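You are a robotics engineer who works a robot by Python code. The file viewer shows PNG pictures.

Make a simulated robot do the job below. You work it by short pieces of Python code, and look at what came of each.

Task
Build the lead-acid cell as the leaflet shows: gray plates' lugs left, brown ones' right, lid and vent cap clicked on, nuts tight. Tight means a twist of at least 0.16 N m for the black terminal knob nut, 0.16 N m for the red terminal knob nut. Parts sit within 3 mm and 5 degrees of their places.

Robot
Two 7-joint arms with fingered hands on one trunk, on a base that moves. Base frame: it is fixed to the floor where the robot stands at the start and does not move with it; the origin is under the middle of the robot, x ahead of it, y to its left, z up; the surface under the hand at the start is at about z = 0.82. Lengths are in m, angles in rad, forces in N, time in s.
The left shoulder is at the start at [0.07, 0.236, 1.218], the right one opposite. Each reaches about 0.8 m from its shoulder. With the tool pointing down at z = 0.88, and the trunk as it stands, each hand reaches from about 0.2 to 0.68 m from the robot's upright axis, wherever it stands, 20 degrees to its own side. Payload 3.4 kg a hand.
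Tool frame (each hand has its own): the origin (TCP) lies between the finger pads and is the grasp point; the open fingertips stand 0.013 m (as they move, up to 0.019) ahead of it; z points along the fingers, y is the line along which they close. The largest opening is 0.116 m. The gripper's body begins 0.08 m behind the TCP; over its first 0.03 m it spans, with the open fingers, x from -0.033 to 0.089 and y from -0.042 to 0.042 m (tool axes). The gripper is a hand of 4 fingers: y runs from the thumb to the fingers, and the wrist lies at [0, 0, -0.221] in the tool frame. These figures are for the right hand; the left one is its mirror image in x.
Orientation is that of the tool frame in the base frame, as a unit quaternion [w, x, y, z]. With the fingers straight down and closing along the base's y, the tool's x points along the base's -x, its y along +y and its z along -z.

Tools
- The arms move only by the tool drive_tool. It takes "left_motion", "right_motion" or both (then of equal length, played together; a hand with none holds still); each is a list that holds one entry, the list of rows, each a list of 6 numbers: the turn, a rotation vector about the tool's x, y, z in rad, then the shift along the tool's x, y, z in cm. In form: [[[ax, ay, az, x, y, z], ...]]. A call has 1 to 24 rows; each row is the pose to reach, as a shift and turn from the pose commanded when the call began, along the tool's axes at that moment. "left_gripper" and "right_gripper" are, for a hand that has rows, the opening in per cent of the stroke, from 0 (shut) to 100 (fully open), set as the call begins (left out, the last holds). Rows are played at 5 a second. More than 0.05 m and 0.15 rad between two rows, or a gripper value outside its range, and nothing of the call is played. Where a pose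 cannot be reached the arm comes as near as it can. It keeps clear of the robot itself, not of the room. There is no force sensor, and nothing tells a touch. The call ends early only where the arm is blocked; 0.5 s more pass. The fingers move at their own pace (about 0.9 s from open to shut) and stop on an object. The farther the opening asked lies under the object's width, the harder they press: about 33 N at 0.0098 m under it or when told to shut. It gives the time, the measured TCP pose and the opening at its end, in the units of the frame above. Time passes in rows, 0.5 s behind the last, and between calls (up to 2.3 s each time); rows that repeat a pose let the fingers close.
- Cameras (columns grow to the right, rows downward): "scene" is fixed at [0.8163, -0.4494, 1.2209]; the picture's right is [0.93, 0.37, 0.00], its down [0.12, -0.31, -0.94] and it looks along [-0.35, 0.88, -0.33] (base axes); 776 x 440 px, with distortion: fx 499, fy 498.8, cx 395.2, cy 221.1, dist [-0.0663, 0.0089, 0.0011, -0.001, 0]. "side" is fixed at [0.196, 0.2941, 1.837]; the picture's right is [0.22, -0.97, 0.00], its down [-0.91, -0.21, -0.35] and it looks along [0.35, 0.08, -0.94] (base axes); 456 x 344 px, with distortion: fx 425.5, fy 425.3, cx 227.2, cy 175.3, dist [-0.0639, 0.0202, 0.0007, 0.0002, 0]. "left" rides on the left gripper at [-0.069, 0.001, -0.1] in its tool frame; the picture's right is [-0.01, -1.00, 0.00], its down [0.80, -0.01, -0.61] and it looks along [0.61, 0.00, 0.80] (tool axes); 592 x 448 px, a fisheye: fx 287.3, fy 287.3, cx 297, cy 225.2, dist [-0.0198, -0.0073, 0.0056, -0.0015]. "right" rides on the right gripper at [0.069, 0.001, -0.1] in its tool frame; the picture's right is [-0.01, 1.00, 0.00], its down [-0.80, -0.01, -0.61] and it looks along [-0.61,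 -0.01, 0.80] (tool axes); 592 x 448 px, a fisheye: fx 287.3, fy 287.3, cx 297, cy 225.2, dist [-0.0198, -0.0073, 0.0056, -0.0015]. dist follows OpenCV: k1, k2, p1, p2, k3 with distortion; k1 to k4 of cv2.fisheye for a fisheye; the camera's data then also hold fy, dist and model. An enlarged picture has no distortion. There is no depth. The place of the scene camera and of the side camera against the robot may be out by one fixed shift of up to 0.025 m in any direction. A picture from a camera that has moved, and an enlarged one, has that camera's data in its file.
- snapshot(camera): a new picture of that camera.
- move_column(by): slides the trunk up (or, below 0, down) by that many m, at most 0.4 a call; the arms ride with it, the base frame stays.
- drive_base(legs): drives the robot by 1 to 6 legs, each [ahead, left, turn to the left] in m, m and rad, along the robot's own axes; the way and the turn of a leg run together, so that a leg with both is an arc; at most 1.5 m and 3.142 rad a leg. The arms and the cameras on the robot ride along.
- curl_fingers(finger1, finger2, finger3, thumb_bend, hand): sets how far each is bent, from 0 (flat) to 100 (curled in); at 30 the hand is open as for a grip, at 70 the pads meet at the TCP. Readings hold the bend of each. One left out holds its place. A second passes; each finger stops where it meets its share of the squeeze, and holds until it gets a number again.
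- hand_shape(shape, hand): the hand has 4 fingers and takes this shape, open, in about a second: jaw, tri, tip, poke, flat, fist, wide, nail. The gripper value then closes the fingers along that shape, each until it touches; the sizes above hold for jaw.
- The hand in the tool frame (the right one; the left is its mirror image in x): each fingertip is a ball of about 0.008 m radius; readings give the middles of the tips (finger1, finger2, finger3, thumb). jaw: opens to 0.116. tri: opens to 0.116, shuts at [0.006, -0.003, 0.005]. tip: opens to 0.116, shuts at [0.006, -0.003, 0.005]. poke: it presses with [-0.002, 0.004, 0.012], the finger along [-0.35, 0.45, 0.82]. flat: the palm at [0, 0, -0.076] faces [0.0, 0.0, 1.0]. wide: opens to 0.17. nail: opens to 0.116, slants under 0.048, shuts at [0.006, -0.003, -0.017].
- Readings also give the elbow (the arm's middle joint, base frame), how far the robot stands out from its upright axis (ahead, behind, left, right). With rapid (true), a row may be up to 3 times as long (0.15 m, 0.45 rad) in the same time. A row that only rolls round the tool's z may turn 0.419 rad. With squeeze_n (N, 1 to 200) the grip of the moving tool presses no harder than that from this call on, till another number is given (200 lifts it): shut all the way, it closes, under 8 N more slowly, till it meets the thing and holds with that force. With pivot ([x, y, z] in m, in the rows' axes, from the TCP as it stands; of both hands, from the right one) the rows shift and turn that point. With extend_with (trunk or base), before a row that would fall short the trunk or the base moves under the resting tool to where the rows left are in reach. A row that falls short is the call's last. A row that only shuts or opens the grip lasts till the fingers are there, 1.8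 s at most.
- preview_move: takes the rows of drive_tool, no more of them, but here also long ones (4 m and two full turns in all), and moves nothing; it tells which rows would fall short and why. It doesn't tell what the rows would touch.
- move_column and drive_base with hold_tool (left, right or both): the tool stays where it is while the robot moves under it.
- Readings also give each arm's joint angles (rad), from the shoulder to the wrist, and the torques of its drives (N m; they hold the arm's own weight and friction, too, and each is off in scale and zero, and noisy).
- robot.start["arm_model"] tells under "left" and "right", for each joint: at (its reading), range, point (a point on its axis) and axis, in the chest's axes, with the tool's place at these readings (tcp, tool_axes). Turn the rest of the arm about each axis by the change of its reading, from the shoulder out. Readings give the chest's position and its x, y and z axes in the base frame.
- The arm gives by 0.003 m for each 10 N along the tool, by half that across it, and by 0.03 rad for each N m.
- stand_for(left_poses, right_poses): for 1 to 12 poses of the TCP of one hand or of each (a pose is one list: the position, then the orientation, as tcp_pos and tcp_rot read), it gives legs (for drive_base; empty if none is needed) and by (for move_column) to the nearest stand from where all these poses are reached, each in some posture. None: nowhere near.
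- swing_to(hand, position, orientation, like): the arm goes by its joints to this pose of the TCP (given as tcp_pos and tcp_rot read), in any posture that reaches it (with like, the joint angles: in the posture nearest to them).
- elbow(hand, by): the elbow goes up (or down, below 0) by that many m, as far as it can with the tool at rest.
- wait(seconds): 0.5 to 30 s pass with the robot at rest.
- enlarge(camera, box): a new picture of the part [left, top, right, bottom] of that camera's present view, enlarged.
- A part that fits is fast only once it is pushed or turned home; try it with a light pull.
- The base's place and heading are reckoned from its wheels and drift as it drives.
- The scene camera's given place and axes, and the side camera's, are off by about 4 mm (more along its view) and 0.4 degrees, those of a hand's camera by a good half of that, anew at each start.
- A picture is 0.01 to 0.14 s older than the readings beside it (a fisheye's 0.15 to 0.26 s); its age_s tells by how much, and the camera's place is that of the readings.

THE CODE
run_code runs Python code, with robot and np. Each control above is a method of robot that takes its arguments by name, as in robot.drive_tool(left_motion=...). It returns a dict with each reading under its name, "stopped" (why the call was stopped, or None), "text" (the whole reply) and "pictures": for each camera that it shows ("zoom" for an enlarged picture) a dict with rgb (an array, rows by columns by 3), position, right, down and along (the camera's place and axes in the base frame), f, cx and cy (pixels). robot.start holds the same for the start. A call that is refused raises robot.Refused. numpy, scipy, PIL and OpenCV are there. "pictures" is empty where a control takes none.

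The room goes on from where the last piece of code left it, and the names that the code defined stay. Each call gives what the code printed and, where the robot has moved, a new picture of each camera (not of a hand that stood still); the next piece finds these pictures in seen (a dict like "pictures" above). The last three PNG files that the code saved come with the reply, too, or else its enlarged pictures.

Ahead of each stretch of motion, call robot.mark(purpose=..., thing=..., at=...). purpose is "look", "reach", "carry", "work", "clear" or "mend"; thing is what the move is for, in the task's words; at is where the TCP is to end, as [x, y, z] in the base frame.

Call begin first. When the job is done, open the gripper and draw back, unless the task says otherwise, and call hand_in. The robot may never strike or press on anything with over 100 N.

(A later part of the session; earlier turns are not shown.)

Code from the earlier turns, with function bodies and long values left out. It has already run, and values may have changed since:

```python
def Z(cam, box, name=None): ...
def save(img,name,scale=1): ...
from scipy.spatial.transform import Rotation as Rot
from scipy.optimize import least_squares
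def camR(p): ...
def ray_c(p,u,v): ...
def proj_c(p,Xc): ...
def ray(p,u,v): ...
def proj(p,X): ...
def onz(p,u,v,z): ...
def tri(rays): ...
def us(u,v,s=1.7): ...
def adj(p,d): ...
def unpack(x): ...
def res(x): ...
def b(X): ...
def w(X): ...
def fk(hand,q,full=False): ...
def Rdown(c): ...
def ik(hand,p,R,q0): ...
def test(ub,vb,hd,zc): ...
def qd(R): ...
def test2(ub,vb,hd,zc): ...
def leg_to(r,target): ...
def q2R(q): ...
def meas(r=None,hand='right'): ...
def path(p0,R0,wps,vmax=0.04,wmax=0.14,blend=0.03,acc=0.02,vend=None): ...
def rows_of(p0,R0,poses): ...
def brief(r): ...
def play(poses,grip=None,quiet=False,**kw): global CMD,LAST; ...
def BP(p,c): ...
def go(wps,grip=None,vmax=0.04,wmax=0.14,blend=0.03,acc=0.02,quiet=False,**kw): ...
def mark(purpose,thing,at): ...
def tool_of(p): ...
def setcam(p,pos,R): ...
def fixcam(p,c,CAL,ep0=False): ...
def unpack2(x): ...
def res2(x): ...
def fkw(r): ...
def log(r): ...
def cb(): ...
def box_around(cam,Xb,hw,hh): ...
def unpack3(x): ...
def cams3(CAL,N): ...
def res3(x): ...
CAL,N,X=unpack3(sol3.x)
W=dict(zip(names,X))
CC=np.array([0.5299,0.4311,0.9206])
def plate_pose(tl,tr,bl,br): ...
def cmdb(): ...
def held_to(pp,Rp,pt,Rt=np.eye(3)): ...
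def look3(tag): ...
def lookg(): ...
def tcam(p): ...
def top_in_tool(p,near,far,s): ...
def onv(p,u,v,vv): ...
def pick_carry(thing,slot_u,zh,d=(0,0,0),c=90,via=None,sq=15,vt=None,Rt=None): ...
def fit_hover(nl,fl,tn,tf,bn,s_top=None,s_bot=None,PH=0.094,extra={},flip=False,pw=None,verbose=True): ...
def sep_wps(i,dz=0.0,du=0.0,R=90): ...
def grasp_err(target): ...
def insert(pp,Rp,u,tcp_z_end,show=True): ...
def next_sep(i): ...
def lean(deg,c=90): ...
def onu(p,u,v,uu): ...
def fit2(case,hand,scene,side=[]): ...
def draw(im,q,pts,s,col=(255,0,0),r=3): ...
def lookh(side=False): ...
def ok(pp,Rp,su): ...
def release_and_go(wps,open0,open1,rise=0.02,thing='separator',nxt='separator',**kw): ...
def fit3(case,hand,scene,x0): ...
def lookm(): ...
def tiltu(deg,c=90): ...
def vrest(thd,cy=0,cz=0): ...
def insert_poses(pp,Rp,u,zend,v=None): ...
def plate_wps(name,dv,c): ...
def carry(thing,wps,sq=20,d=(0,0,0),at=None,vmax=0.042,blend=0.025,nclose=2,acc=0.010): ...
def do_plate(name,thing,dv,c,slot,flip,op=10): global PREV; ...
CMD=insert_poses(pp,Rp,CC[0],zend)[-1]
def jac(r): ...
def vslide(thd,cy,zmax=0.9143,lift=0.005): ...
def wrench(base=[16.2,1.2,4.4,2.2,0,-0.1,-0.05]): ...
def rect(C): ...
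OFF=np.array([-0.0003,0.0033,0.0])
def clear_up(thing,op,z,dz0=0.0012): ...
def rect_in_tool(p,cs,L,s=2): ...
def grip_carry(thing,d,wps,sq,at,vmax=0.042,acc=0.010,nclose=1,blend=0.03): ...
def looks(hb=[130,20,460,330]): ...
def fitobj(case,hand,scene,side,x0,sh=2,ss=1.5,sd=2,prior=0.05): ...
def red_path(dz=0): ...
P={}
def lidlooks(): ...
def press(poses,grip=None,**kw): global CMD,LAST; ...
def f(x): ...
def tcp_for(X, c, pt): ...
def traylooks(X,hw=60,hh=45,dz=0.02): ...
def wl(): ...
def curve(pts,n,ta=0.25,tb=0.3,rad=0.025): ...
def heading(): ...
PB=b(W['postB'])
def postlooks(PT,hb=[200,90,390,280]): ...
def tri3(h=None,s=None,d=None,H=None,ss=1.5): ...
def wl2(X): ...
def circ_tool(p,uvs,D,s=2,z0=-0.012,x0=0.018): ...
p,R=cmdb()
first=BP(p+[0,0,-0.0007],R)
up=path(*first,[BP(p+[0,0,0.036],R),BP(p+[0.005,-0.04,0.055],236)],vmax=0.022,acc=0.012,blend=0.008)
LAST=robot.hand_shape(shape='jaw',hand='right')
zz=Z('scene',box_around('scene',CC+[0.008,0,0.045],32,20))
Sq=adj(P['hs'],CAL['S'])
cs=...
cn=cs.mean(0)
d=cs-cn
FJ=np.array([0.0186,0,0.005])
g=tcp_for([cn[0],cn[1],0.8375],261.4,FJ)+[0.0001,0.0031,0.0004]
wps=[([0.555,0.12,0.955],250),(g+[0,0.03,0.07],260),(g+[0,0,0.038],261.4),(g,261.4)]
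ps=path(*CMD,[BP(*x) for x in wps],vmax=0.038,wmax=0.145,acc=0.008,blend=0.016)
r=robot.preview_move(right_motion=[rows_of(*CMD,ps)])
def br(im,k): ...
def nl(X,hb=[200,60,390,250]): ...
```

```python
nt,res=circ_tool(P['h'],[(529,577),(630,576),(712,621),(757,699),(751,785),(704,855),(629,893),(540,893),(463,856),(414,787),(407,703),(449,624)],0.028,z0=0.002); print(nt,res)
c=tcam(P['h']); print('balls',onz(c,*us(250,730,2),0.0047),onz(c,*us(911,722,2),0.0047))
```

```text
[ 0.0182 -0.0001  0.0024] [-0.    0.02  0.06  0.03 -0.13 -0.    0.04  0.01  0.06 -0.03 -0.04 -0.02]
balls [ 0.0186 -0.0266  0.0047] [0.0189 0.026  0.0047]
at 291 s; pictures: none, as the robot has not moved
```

```python
p,R=cmdb(); p=p+R@np.array([-0.0004,0,0.0018])
play([BP(p,R)],quiet=True)
mark('carry','black terminal knob nut',[0.511,0.464,0.985])
play([BP(p,R)]*3+[BP(p+[0,0.0003,dz],R) for dz in (0.004,0.013)],grip=0,squeeze_n=14)
print(LAST['right_fingertips'])
nl(cn+[0,0,0.008])
```

```text
t 294.1 stop None tcp [ 0.5722 -0.0919  0.8548] c -98.9 zax [-0.0044 -0.0007 -1.    ] gap 0.0161 q [1.087, 2.311, -1.948, 1.944, 1.655, -0.775, -2.492] tq [-4.41, 4.76, 2.76, 0.64, 0.1, -0.18, -0.09] elb [ 0.372  -0.1675  1.2895] chest z 1.2225
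[[0.0191, 0.0167, 0.0036], [-0.0192, 0.0048, 0.0041], [-0.019, -0.005, 0.0025], [0.0195, -0.0185, 0.0042]]
cam tool [ 0.5711 -0.0937  0.8531] minus cmd [-0.0007 -0.0049 -0.001 ]
at 294 s; pictures: scene, right, side, a.png, b.png
```

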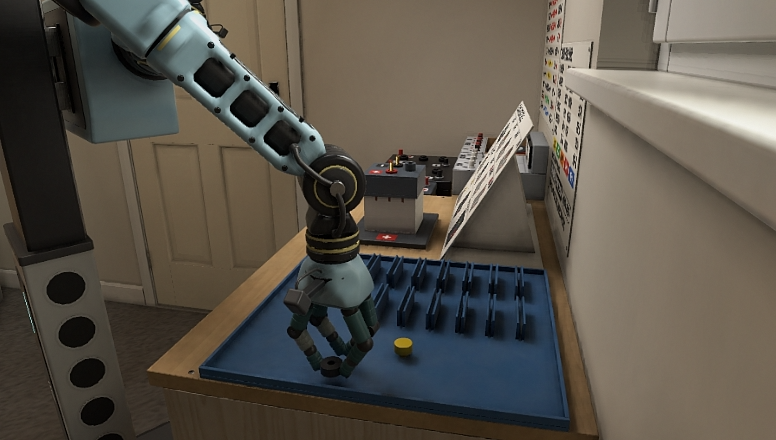

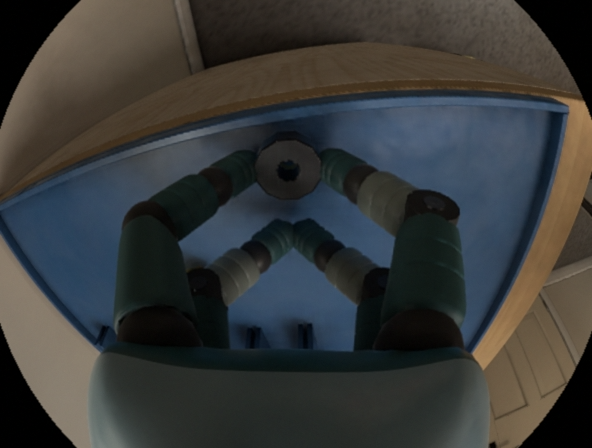

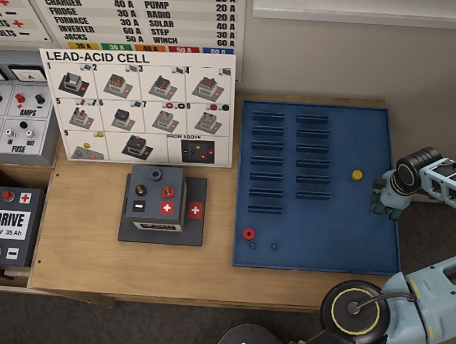

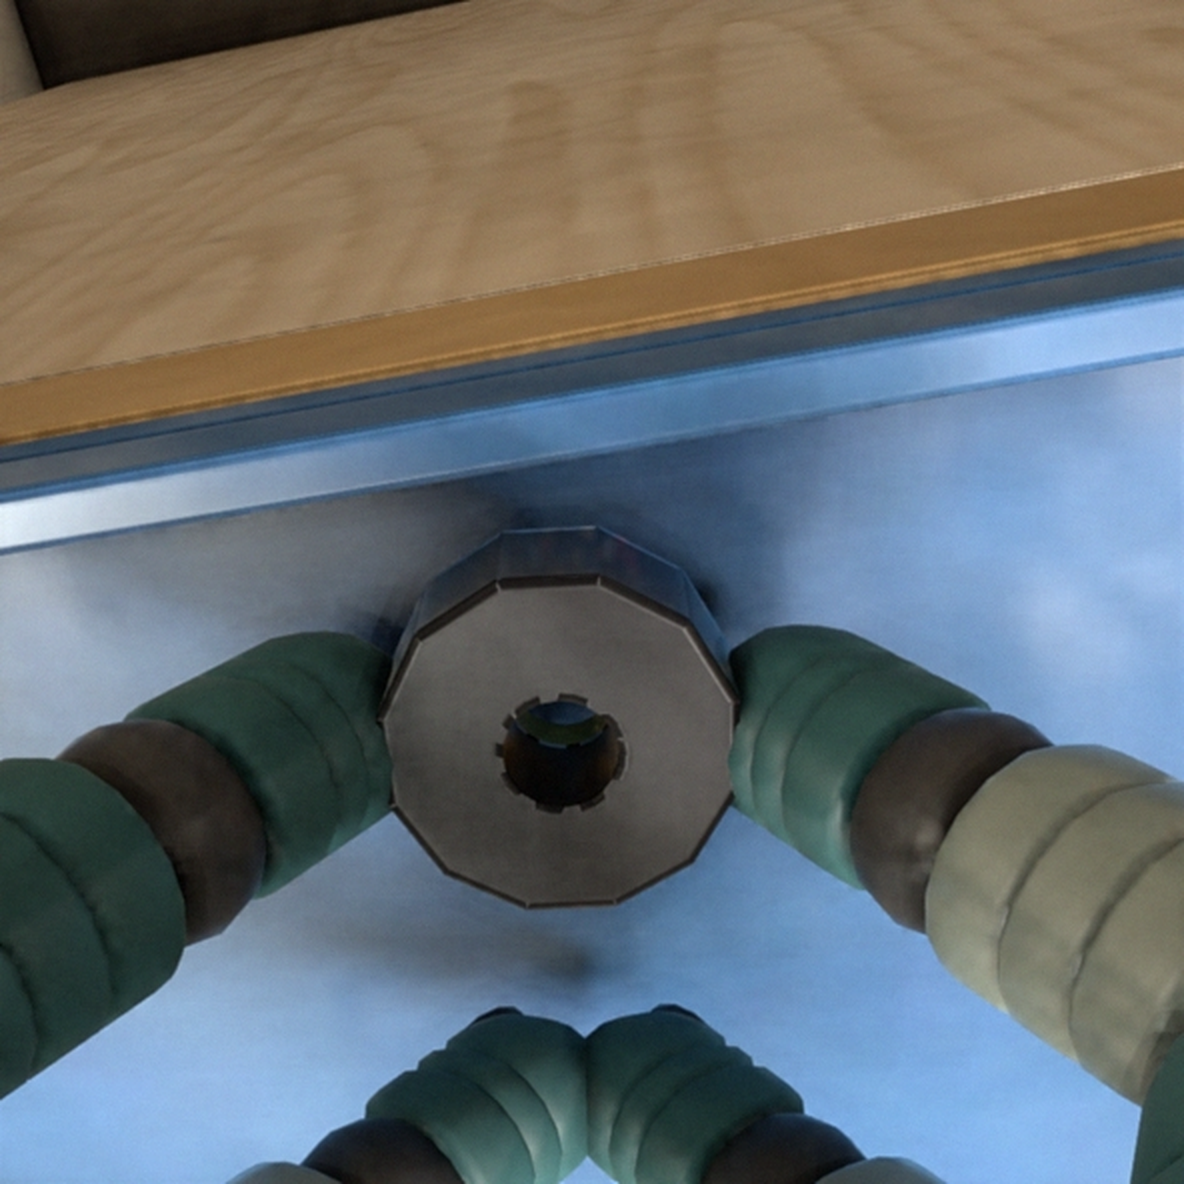

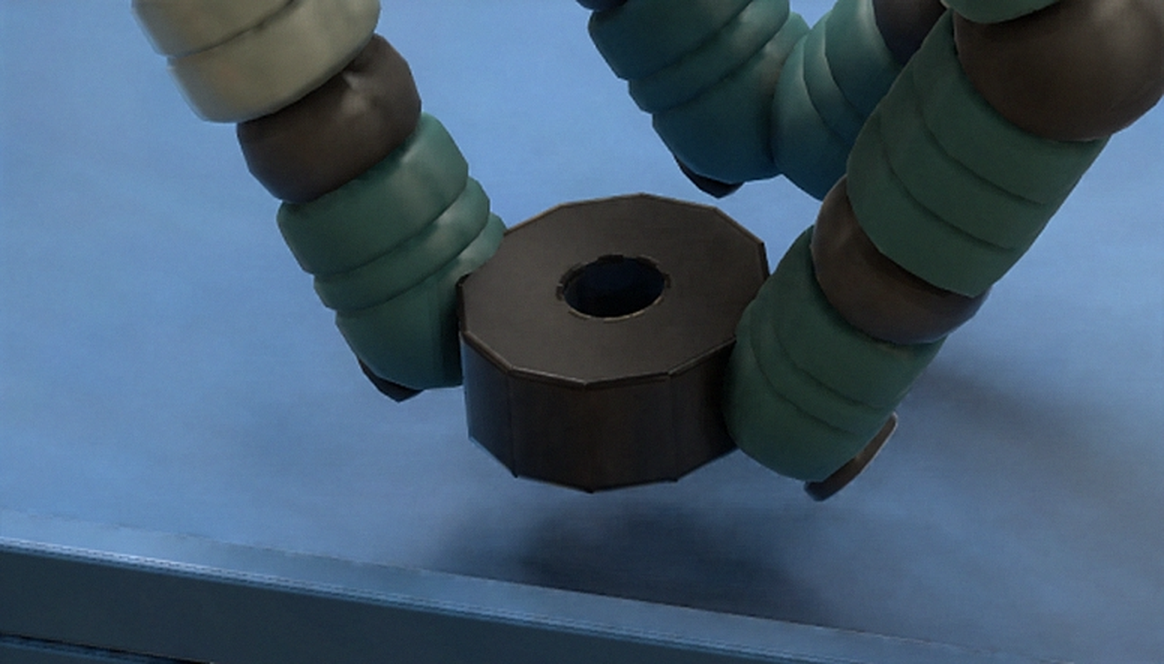

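```python
def nutfit(p,top,bot,x0,a0=15,s=2):
    """top/bot: {corner index: uv}; corner k at angle a0+30k about tool z from tool x"""
    c=tcam(p)
    def f(x):
        R=Rot.from_rotvec([x[3],x[4],0]).as_matrix(); r=[]
        for dct,h in ((top,0.0003),(bot,0.0108)):
            for k,uv in dct.items():
                a=x[5]+np.radians(30*k); r+=list((proj(c,x[:3]+R@np.array([0.014*np.cos(a),0.014*np.sin(a),h]))[0]-us(*uv,s))*s)
        return np.array(r)
    r=least_squares(f,np.r_[x0,0,0,np.radians(a0)],x_scale=0.001)
    print('nut top in tool',r.x[:3],'tilt deg',np.degrees(r.x[3:5]),'turn',np.degrees(r.x[5]),'rms',np.sqrt(np.mean(r.fun**2)))
    return r.x[:3],Rot.from_rotvec([r.x[3],r.x[4],0]).as_matrix()
nt,nR=nutfit(P['h'],{-1:(495,581),0:(600,575),1:(689,619),2:(739,699),4:(697,862),5:(616,906),6:(527,909),7:(442,872),8:(391,803),9:(380,720),10:(417,633)},{-1:(501,531),0:(595,526),1:(681,567),-2:(430,579)},[0.018,0,0.001])
```

```text
nut top in tool [ 0.0196 -0.0016 -0.0022] tilt deg [ 0.706  -0.3967] turn 12.569375668221129 rms 1.9783983758320538
at 294 s; pictures: none, as the robot has not moved
```

```python
nt,res=circ_tool(P['h'],[(495,581),(600,575),(689,619),(739,699),(697,862),(616,906),(527,909),(442,872),(391,803),(380,720),(417,633)],0.028,z0=0.002); print(nt,res)
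p,R=cmdb(); S0=p+R@nt
E=np.array([PB[0],PB[1],1.003])+OFF+[0.0008,0,0]
X=curve([S0,S0+[0,0.006,0.04],[0.56,0.12,0.95],[0.54,0.33,1.025],E+[0,-0.008,0.02],E],23,ta=0.2,tb=0.32,rad=0.018)
sfr=np.clip((X[:,1]-S0[1])/(E[1]-S0[1]),0,1); th=heading()+(348-heading())*sfr
ps=[BP(tcp_for(x,c_,nt),c_) for x,c_ in zip(X,th)]
print(np.round(np.c_[X,th],4))
r=robot.preview_move(right_motion=[rows_of(*CMD,ps)]); print(r['text'].split('\n')[0]); assert 'every row' in r['text']
mark('carry','black terminal knob nut',tcp_for([PB[0],PB[1],0.985],348,nt))
play(ps); print(LAST['right_fingertips'])
postlooks(PB+[0,0,0.004],[200,50,390,240])
```

```text
[ 0.0197 -0.0015 -0.0023] [ 0.11  0.08  0.03 -0.18  0.02  0.01  0.04  0.14 -0.1  -0.19  0.03]
[[  0.5704  -0.1079   0.8605 261.493 ]
 [  0.5704  -0.1061   0.8727 261.7697]
 [  0.5702  -0.1004   0.8906 262.6361]
 [  0.5692  -0.0779   0.9023 266.0244]
 [  0.5676  -0.0427   0.9108 271.3475]
 [  0.5659  -0.0061   0.9196 276.883 ]
 [  0.5642   0.0305   0.9284 282.4186]
 [  0.5625   0.0671   0.9373 287.9542]
 [  0.5608   0.1038   0.9461 293.4893]
 [  0.5581   0.1397   0.957  298.9199]
 [  0.5548   0.1751   0.9697 304.2661]
 [  0.5514   0.2104   0.9823 309.6123]
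 [  0.548    0.2458   0.9949 314.9585]
 [  0.5446   0.2812   1.0076 320.3047]
 [  0.5413   0.3166   1.0201 325.6538]
 [  0.5382   0.353    1.0246 331.1536]
 [  0.5356   0.3861   1.0241 336.1671]
 [  0.5335   0.4142   1.0237 340.4086]
 [  0.5317   0.4372   1.0233 343.8782]
 [  0.5306   0.4524   1.0192 346.1849]
 [  0.5302   0.4606   1.0125 347.4281]
 [  0.5302   0.4635   1.0054 347.8578]
 [  0.5302   0.4644   1.003  348.    ]]
every row is in reach
t 300.1 stop None tcp [0.5102 0.4641 1.0012] c -11.91 zax [ 0.002  -0.0004 -1.    ] gap 0.016 q [1.293, 0.747, -1.203, 1.588, 1.365, -1.747, -2.754] tq [17.38, 0.87, 4.49, 2.1, -0.01, -0.11, -0.11] elb [0.5335 0.1607 1.1768] chest z 1.2258
[[0.0191, 0.0167, 0.0036], [-0.0192, 0.0048, 0.0041], [-0.019, -0.005, 0.0025], [0.0195, -0.0185, 0.0042]]
cam tool [0.5107 0.4623 1.0013] minus cmd [ 0.0001 -0.0048  0.0006]
at 300 s; pictures: scene, right, side, a.png, b.png, c.png
```

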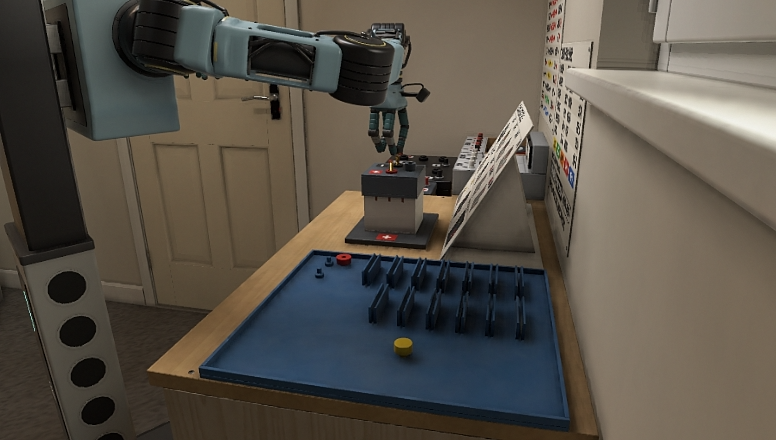

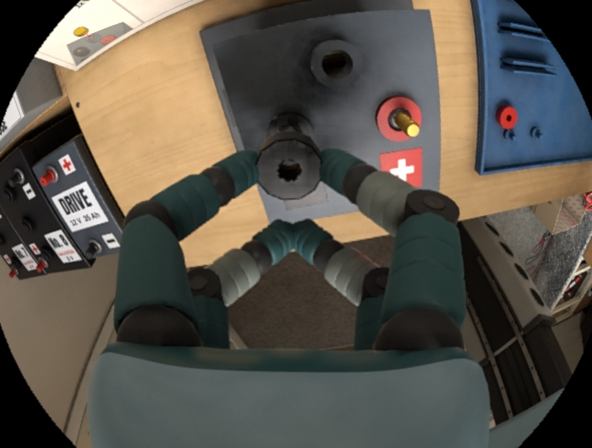

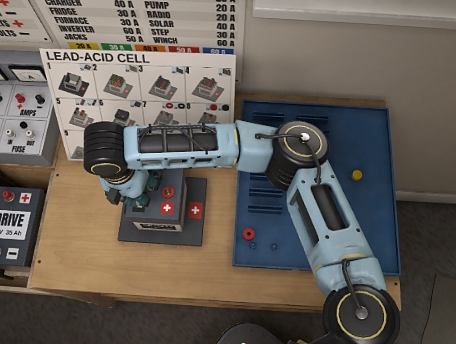

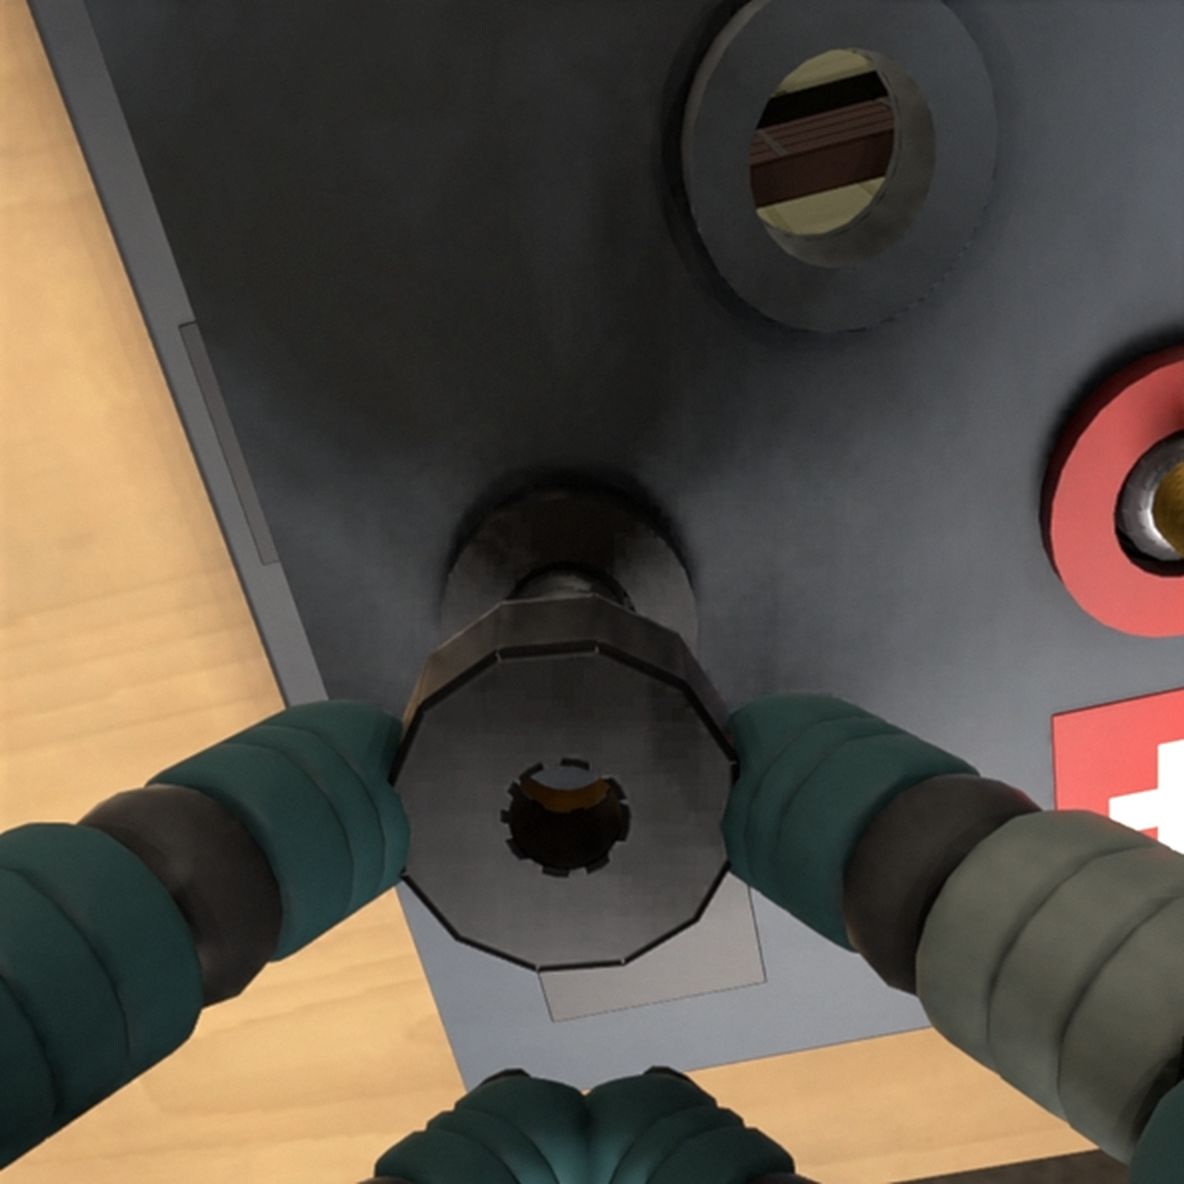

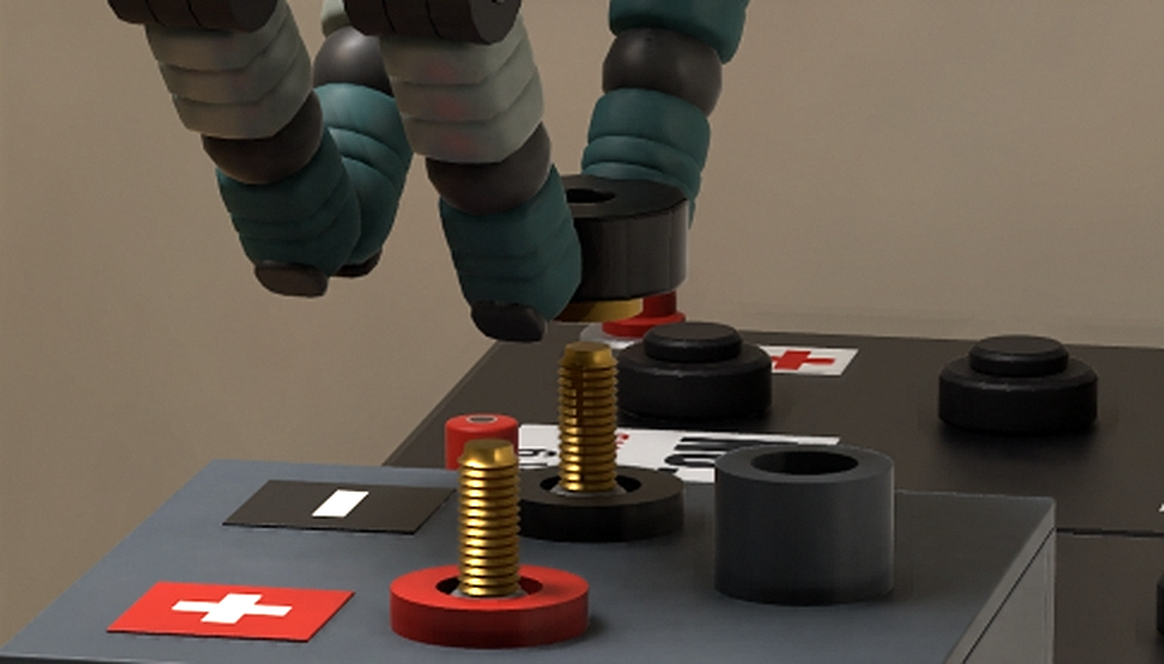

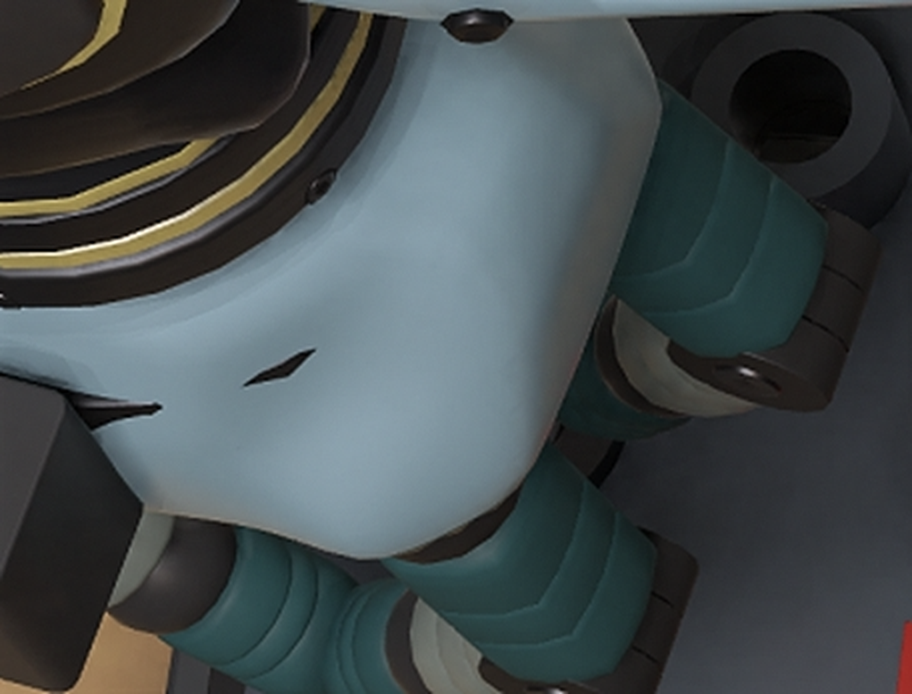

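```python
top={-1:(495,650),0:(597,641),1:(684,682),2:(738,762),4:(699,919),5:(625,965),6:(537,972),7:(455,939),8:(402,876),9:(390,785),10:(418,702)}
bot={-1:(502,601),0:(594,594),1:(676,632),-2:(432,652)}
nt,nR=nutfit(P['h'],top,bot,[0.018,0,0.001])
print(circ_tool(P['h'],list(top.values()),0.028,z0=0.002))
# hand-camera position from fixed lid features
H0=fixcam(P['h'],'R',CAL)
print('boss',b(onz(H0,*us(842,157,2),0.976)),b(W['boss']))
print('washer',b(onz(H0,*us(569,622,2),0.9647)), 'washer front edge',b(onz(H0,*us(566,497,2),0.9647)))
off=b(W['boss'])-b(onz(H0,*us(842,157,2),0.976))
H1=adj(H0,np.r_[w(off)-w(np.zeros(3)),0,0,0])
print('nut top',tri3((565,817),(584,196),None,H=H1),'post',PB, 'post seen',b(onv(adj(P['hs'],CAL['S']),*us(588,348,1.5),PB[1])))
```

```text
nut top in tool [ 0.0196 -0.0014 -0.0019] tilt deg [ 0.5766 -0.8856] turn 10.648799269312114 rms 2.10195146720156
(array([ 0.0197, -0.0013, -0.002 ]), array([ 0.11,  0.13, -0.01, -0.14, -0.14,  0.05,  0.16,  0.13, -0.07, -0.43,  0.18]))
boss [0.5658 0.4302 0.976 ] [0.564  0.4313 0.976 ]
washer [0.5322 0.4595 0.9647] washer front edge [0.5436 0.4571 0.9647]
nut top [0.529  0.4605 1.0034] post [0.5297 0.4611 0.983 ] post seen [0.598  0.3685 0.9831]
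at 300 s; pictures: none, as the robot has not moved
```

```python
BASE=np.array(LAST['right_joint torques'])
p,R=cmdb(); p1=p+[0.0006,0.0005,-0.003]; p2=p+[0.0006,0.0005,-0.0095]
mark('carry','black terminal knob nut',p2)
press([BP(p1,R),BP(p1*0.45+p2*0.55,R),BP(p2,R)])
print(LAST['right_fingertips'])
postlooks(PB+[0,0,0.0],[200,50,390,240])
```

```text
t 301.4 stop None tcp [0.5109 0.464  0.9921] c -11.91 zax [ 0.0036 -0.0027 -1.    ] gap 0.016 q [1.276, 0.747, -1.21, 1.587, 1.353, -1.728, -2.758] tq [17.03, 0.68, 4.51, 2.38, 0.0, -0.15, -0.03] elb [0.5345 0.1618 1.1752] chest z 1.2258
meas-cmd [-0.2465 -3.6132  0.8944] wrench [-1.2632 -1.0582 -0.3813  0.2484 -0.1646 -0.0962]
[[0.0191, 0.0167, 0.0036], [-0.0192, 0.0048, 0.0041], [-0.019, -0.005, 0.0025], [0.0195, -0.0185, 0.0042]]
cam tool [0.513  0.461  0.9915] minus cmd [ 0.0018 -0.0066  0.0003]
at 301 s; pictures: scene, right, side, a.png, b.png, c.png
```

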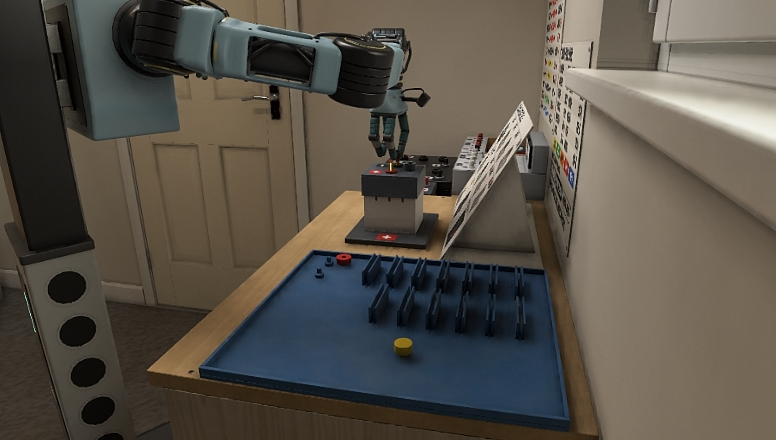

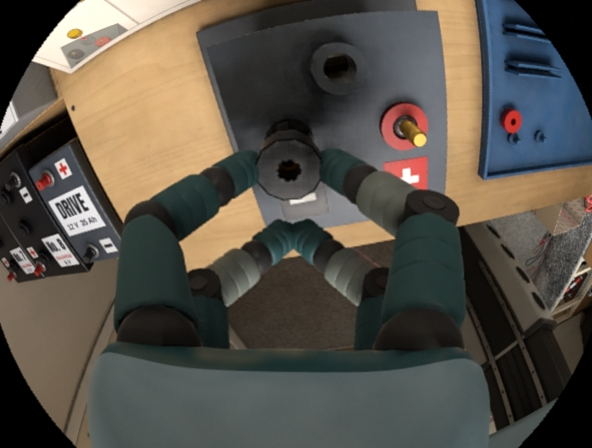

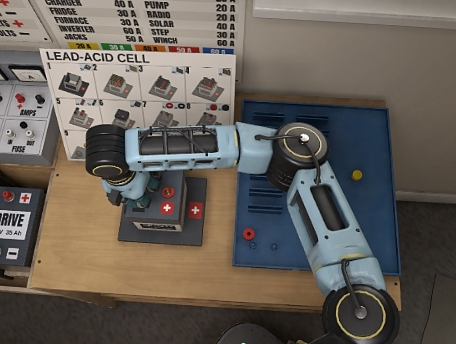

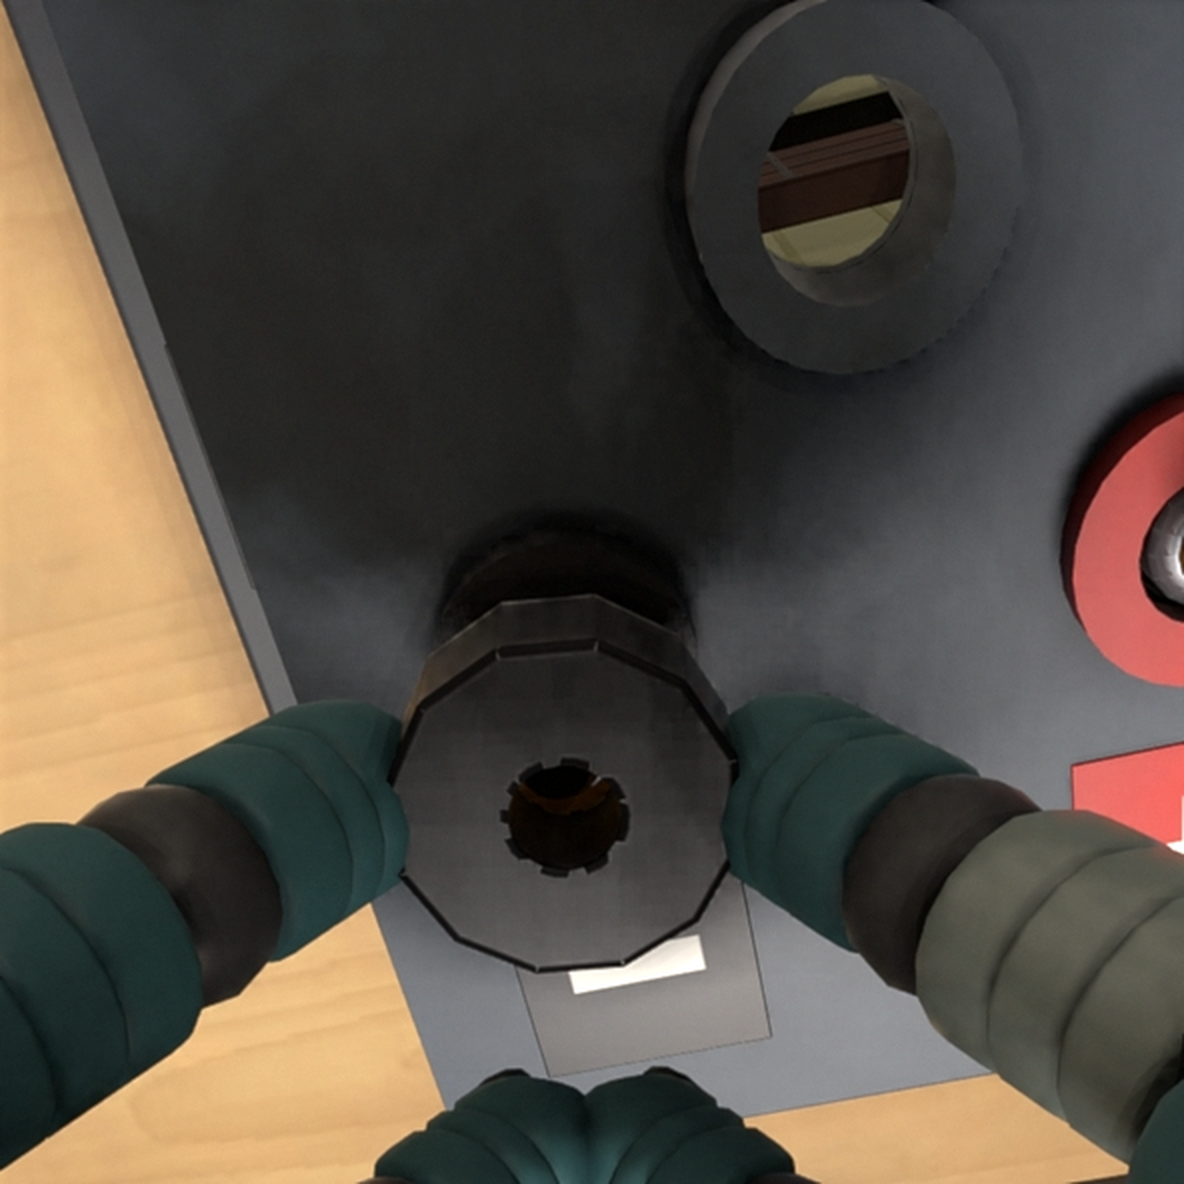

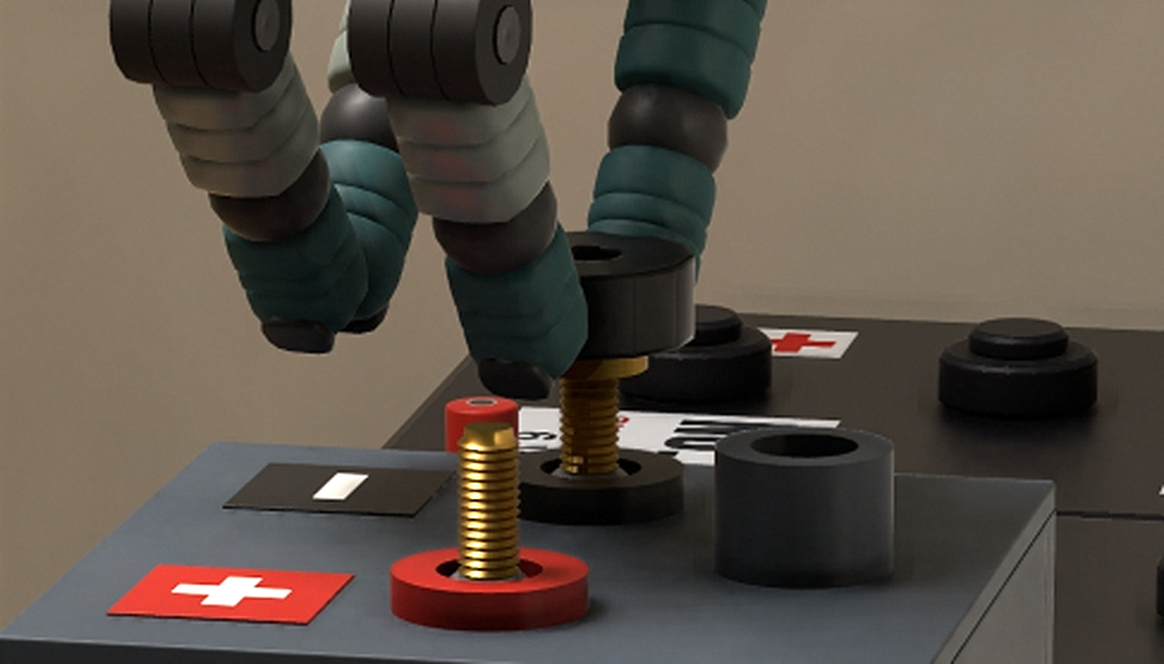

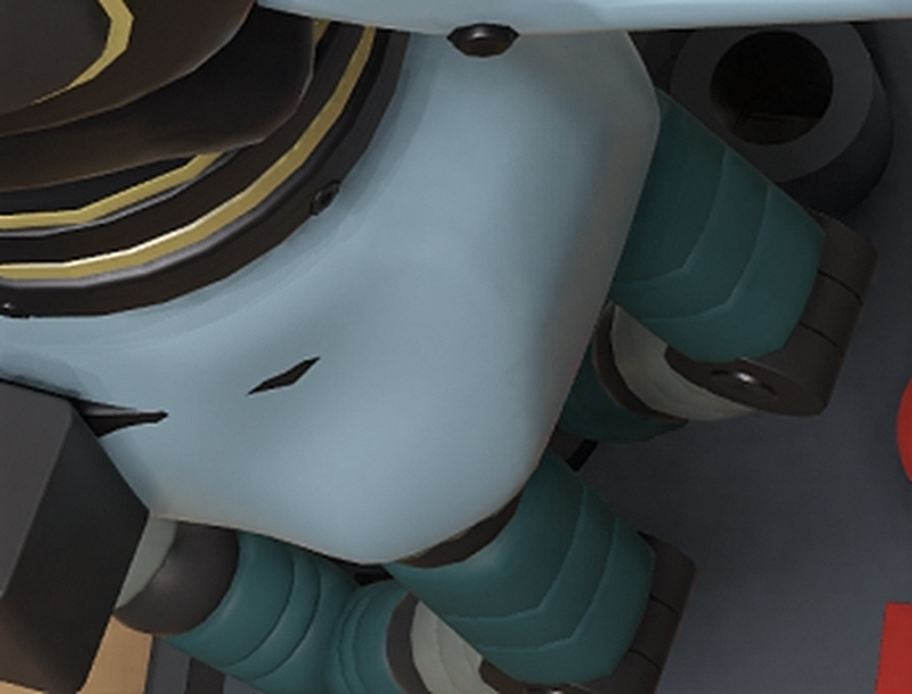

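```python
p,R=cmdb()
press([BP(p+[0,0,dz],R) for dz in (-0.0025,-0.0055,-0.008)])
print(LAST['right_fingertips'])
postlooks(PB+[0,0,-0.004],[200,50,390,240])
```

```text
t 302.3 stop None tcp [0.511  0.4642 0.9849] c -11.91 zax [ 0.0016 -0.0023 -1.    ] gap 0.016 q [1.264, 0.747, -1.215, 1.581, 1.344, -1.712, -2.763] tq [16.77, 1.05, 3.95, 2.17, -0.13, -0.22, -0.12] elb [0.5321 0.1608 1.1713] chest z 1.2258
meas-cmd [-0.2139 -3.4159  1.6944] wrench [-0.4192 -1.2444 -1.3361  0.1868 -0.2355  0.0102]
[[0.0191, 0.0167, 0.0036], [-0.0192, 0.0048, 0.0041], [-0.019, -0.005, 0.0025], [0.0195, -0.0185, 0.0042]]
cam tool [0.512  0.4625 0.9829] minus cmd [ 0.0008 -0.0051 -0.0003]
at 302 s; pictures: scene, right, side, a.png, b.png, c.png
```

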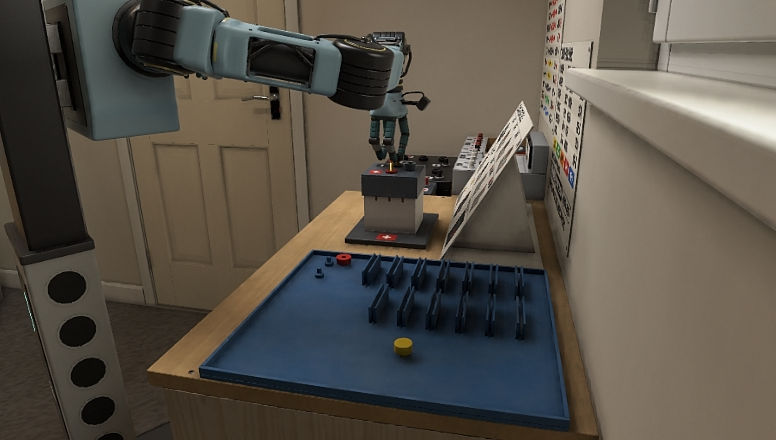

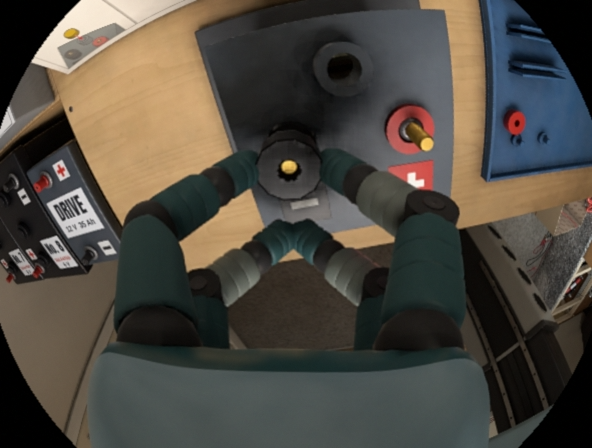

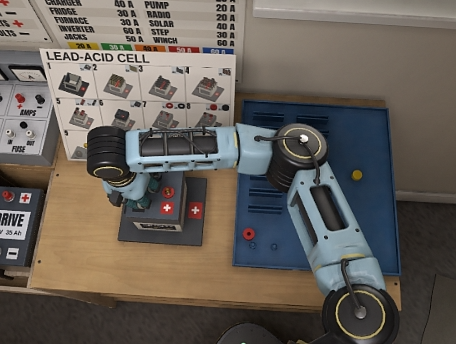

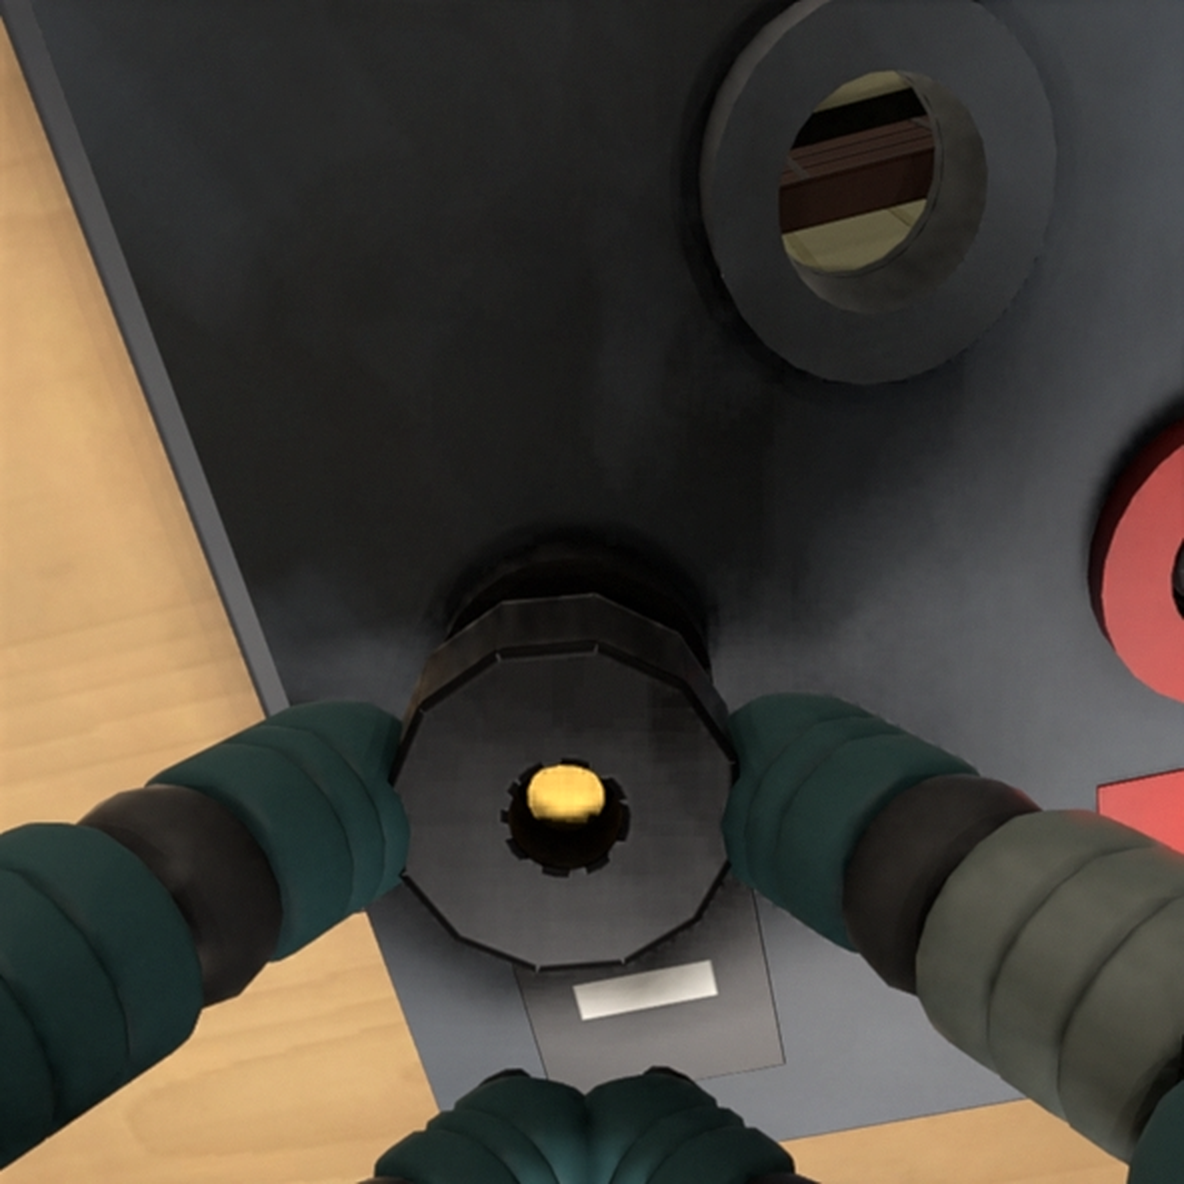

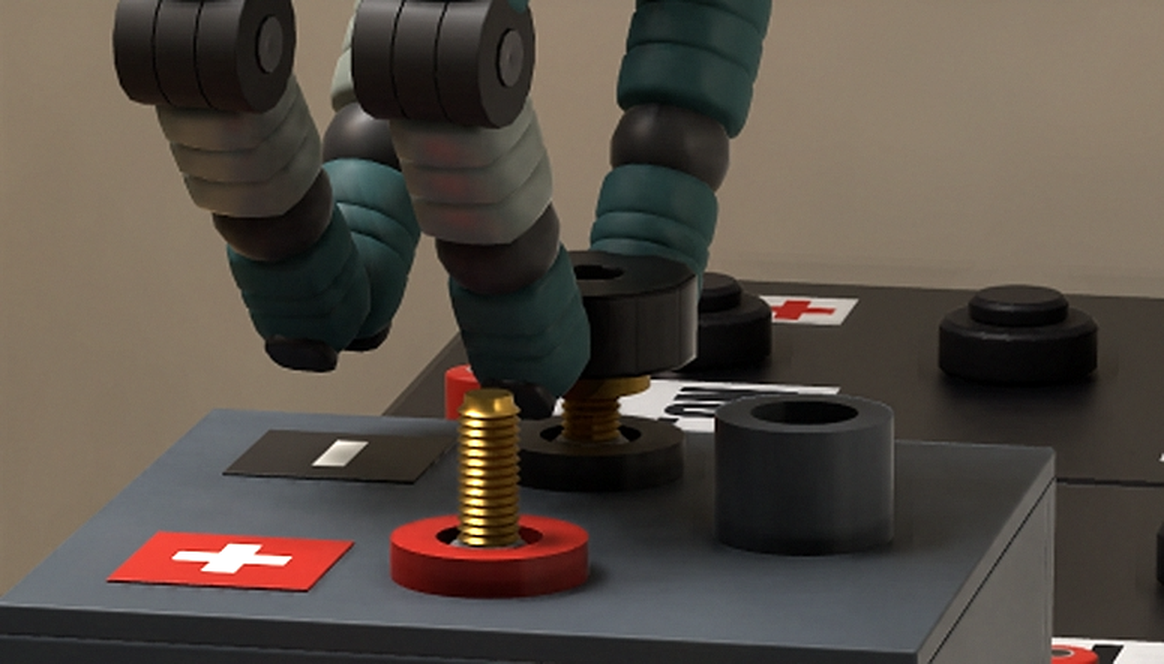

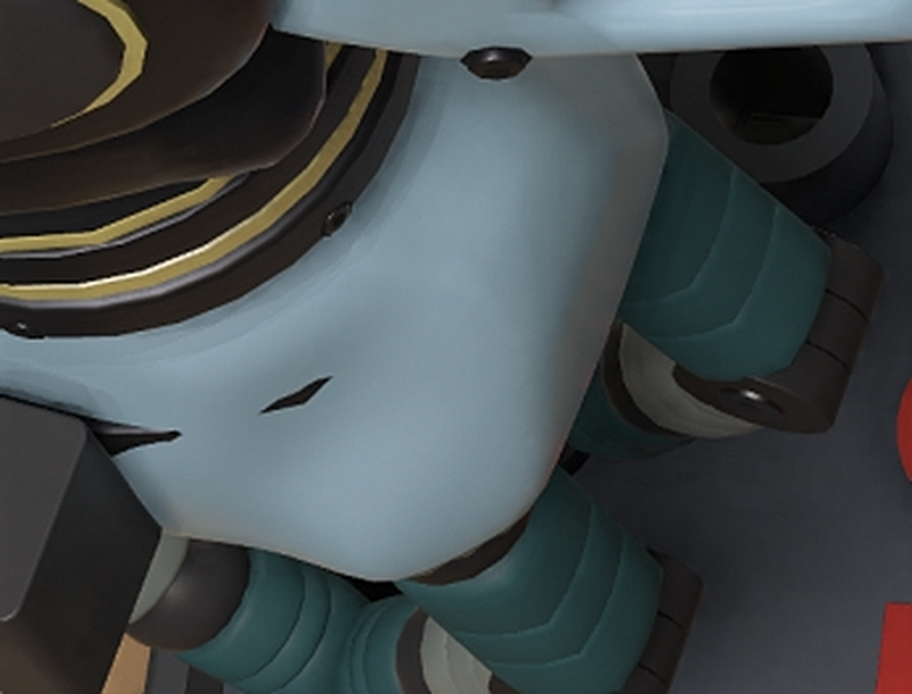

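```python
p,R=cmdb()
press([BP(p+[-0.0004,0,dz],R) for dz in (-0.002,-0.004,-0.005)])
print(LAST['right_fingertips'])
postlooks(PB+[0,0,-0.004],[200,50,390,240])
```

```text
t 303.1 stop None tcp [0.5111 0.4648 0.9817] c -12.02 zax [ 0.0055 -0.0031 -1.    ] gap 0.0163 q [1.26, 0.744, -1.218, 1.58, 1.337, -1.707, -2.763] tq [12.65, 1.68, 2.64, 2.58, 0.19, -0.27, 0.01] elb [0.5312 0.1602 1.1694] chest z 1.2272
meas-cmd [ 0.3003 -2.7252  3.4944] wrench [-3.4466 -9.3725 -8.4133  2.1329 -0.159  -0.1843]
[[0.0191, 0.0167, 0.0036], [-0.0192, 0.0048, 0.0041], [-0.019, -0.005, 0.0025], [0.0195, -0.0185, 0.0042]]
cam tool [0.5111 0.4626 0.9831] minus cmd [ 0.0003 -0.005   0.0049]
at 303 s; pictures: scene, side, a.png, b.png, c.png
```

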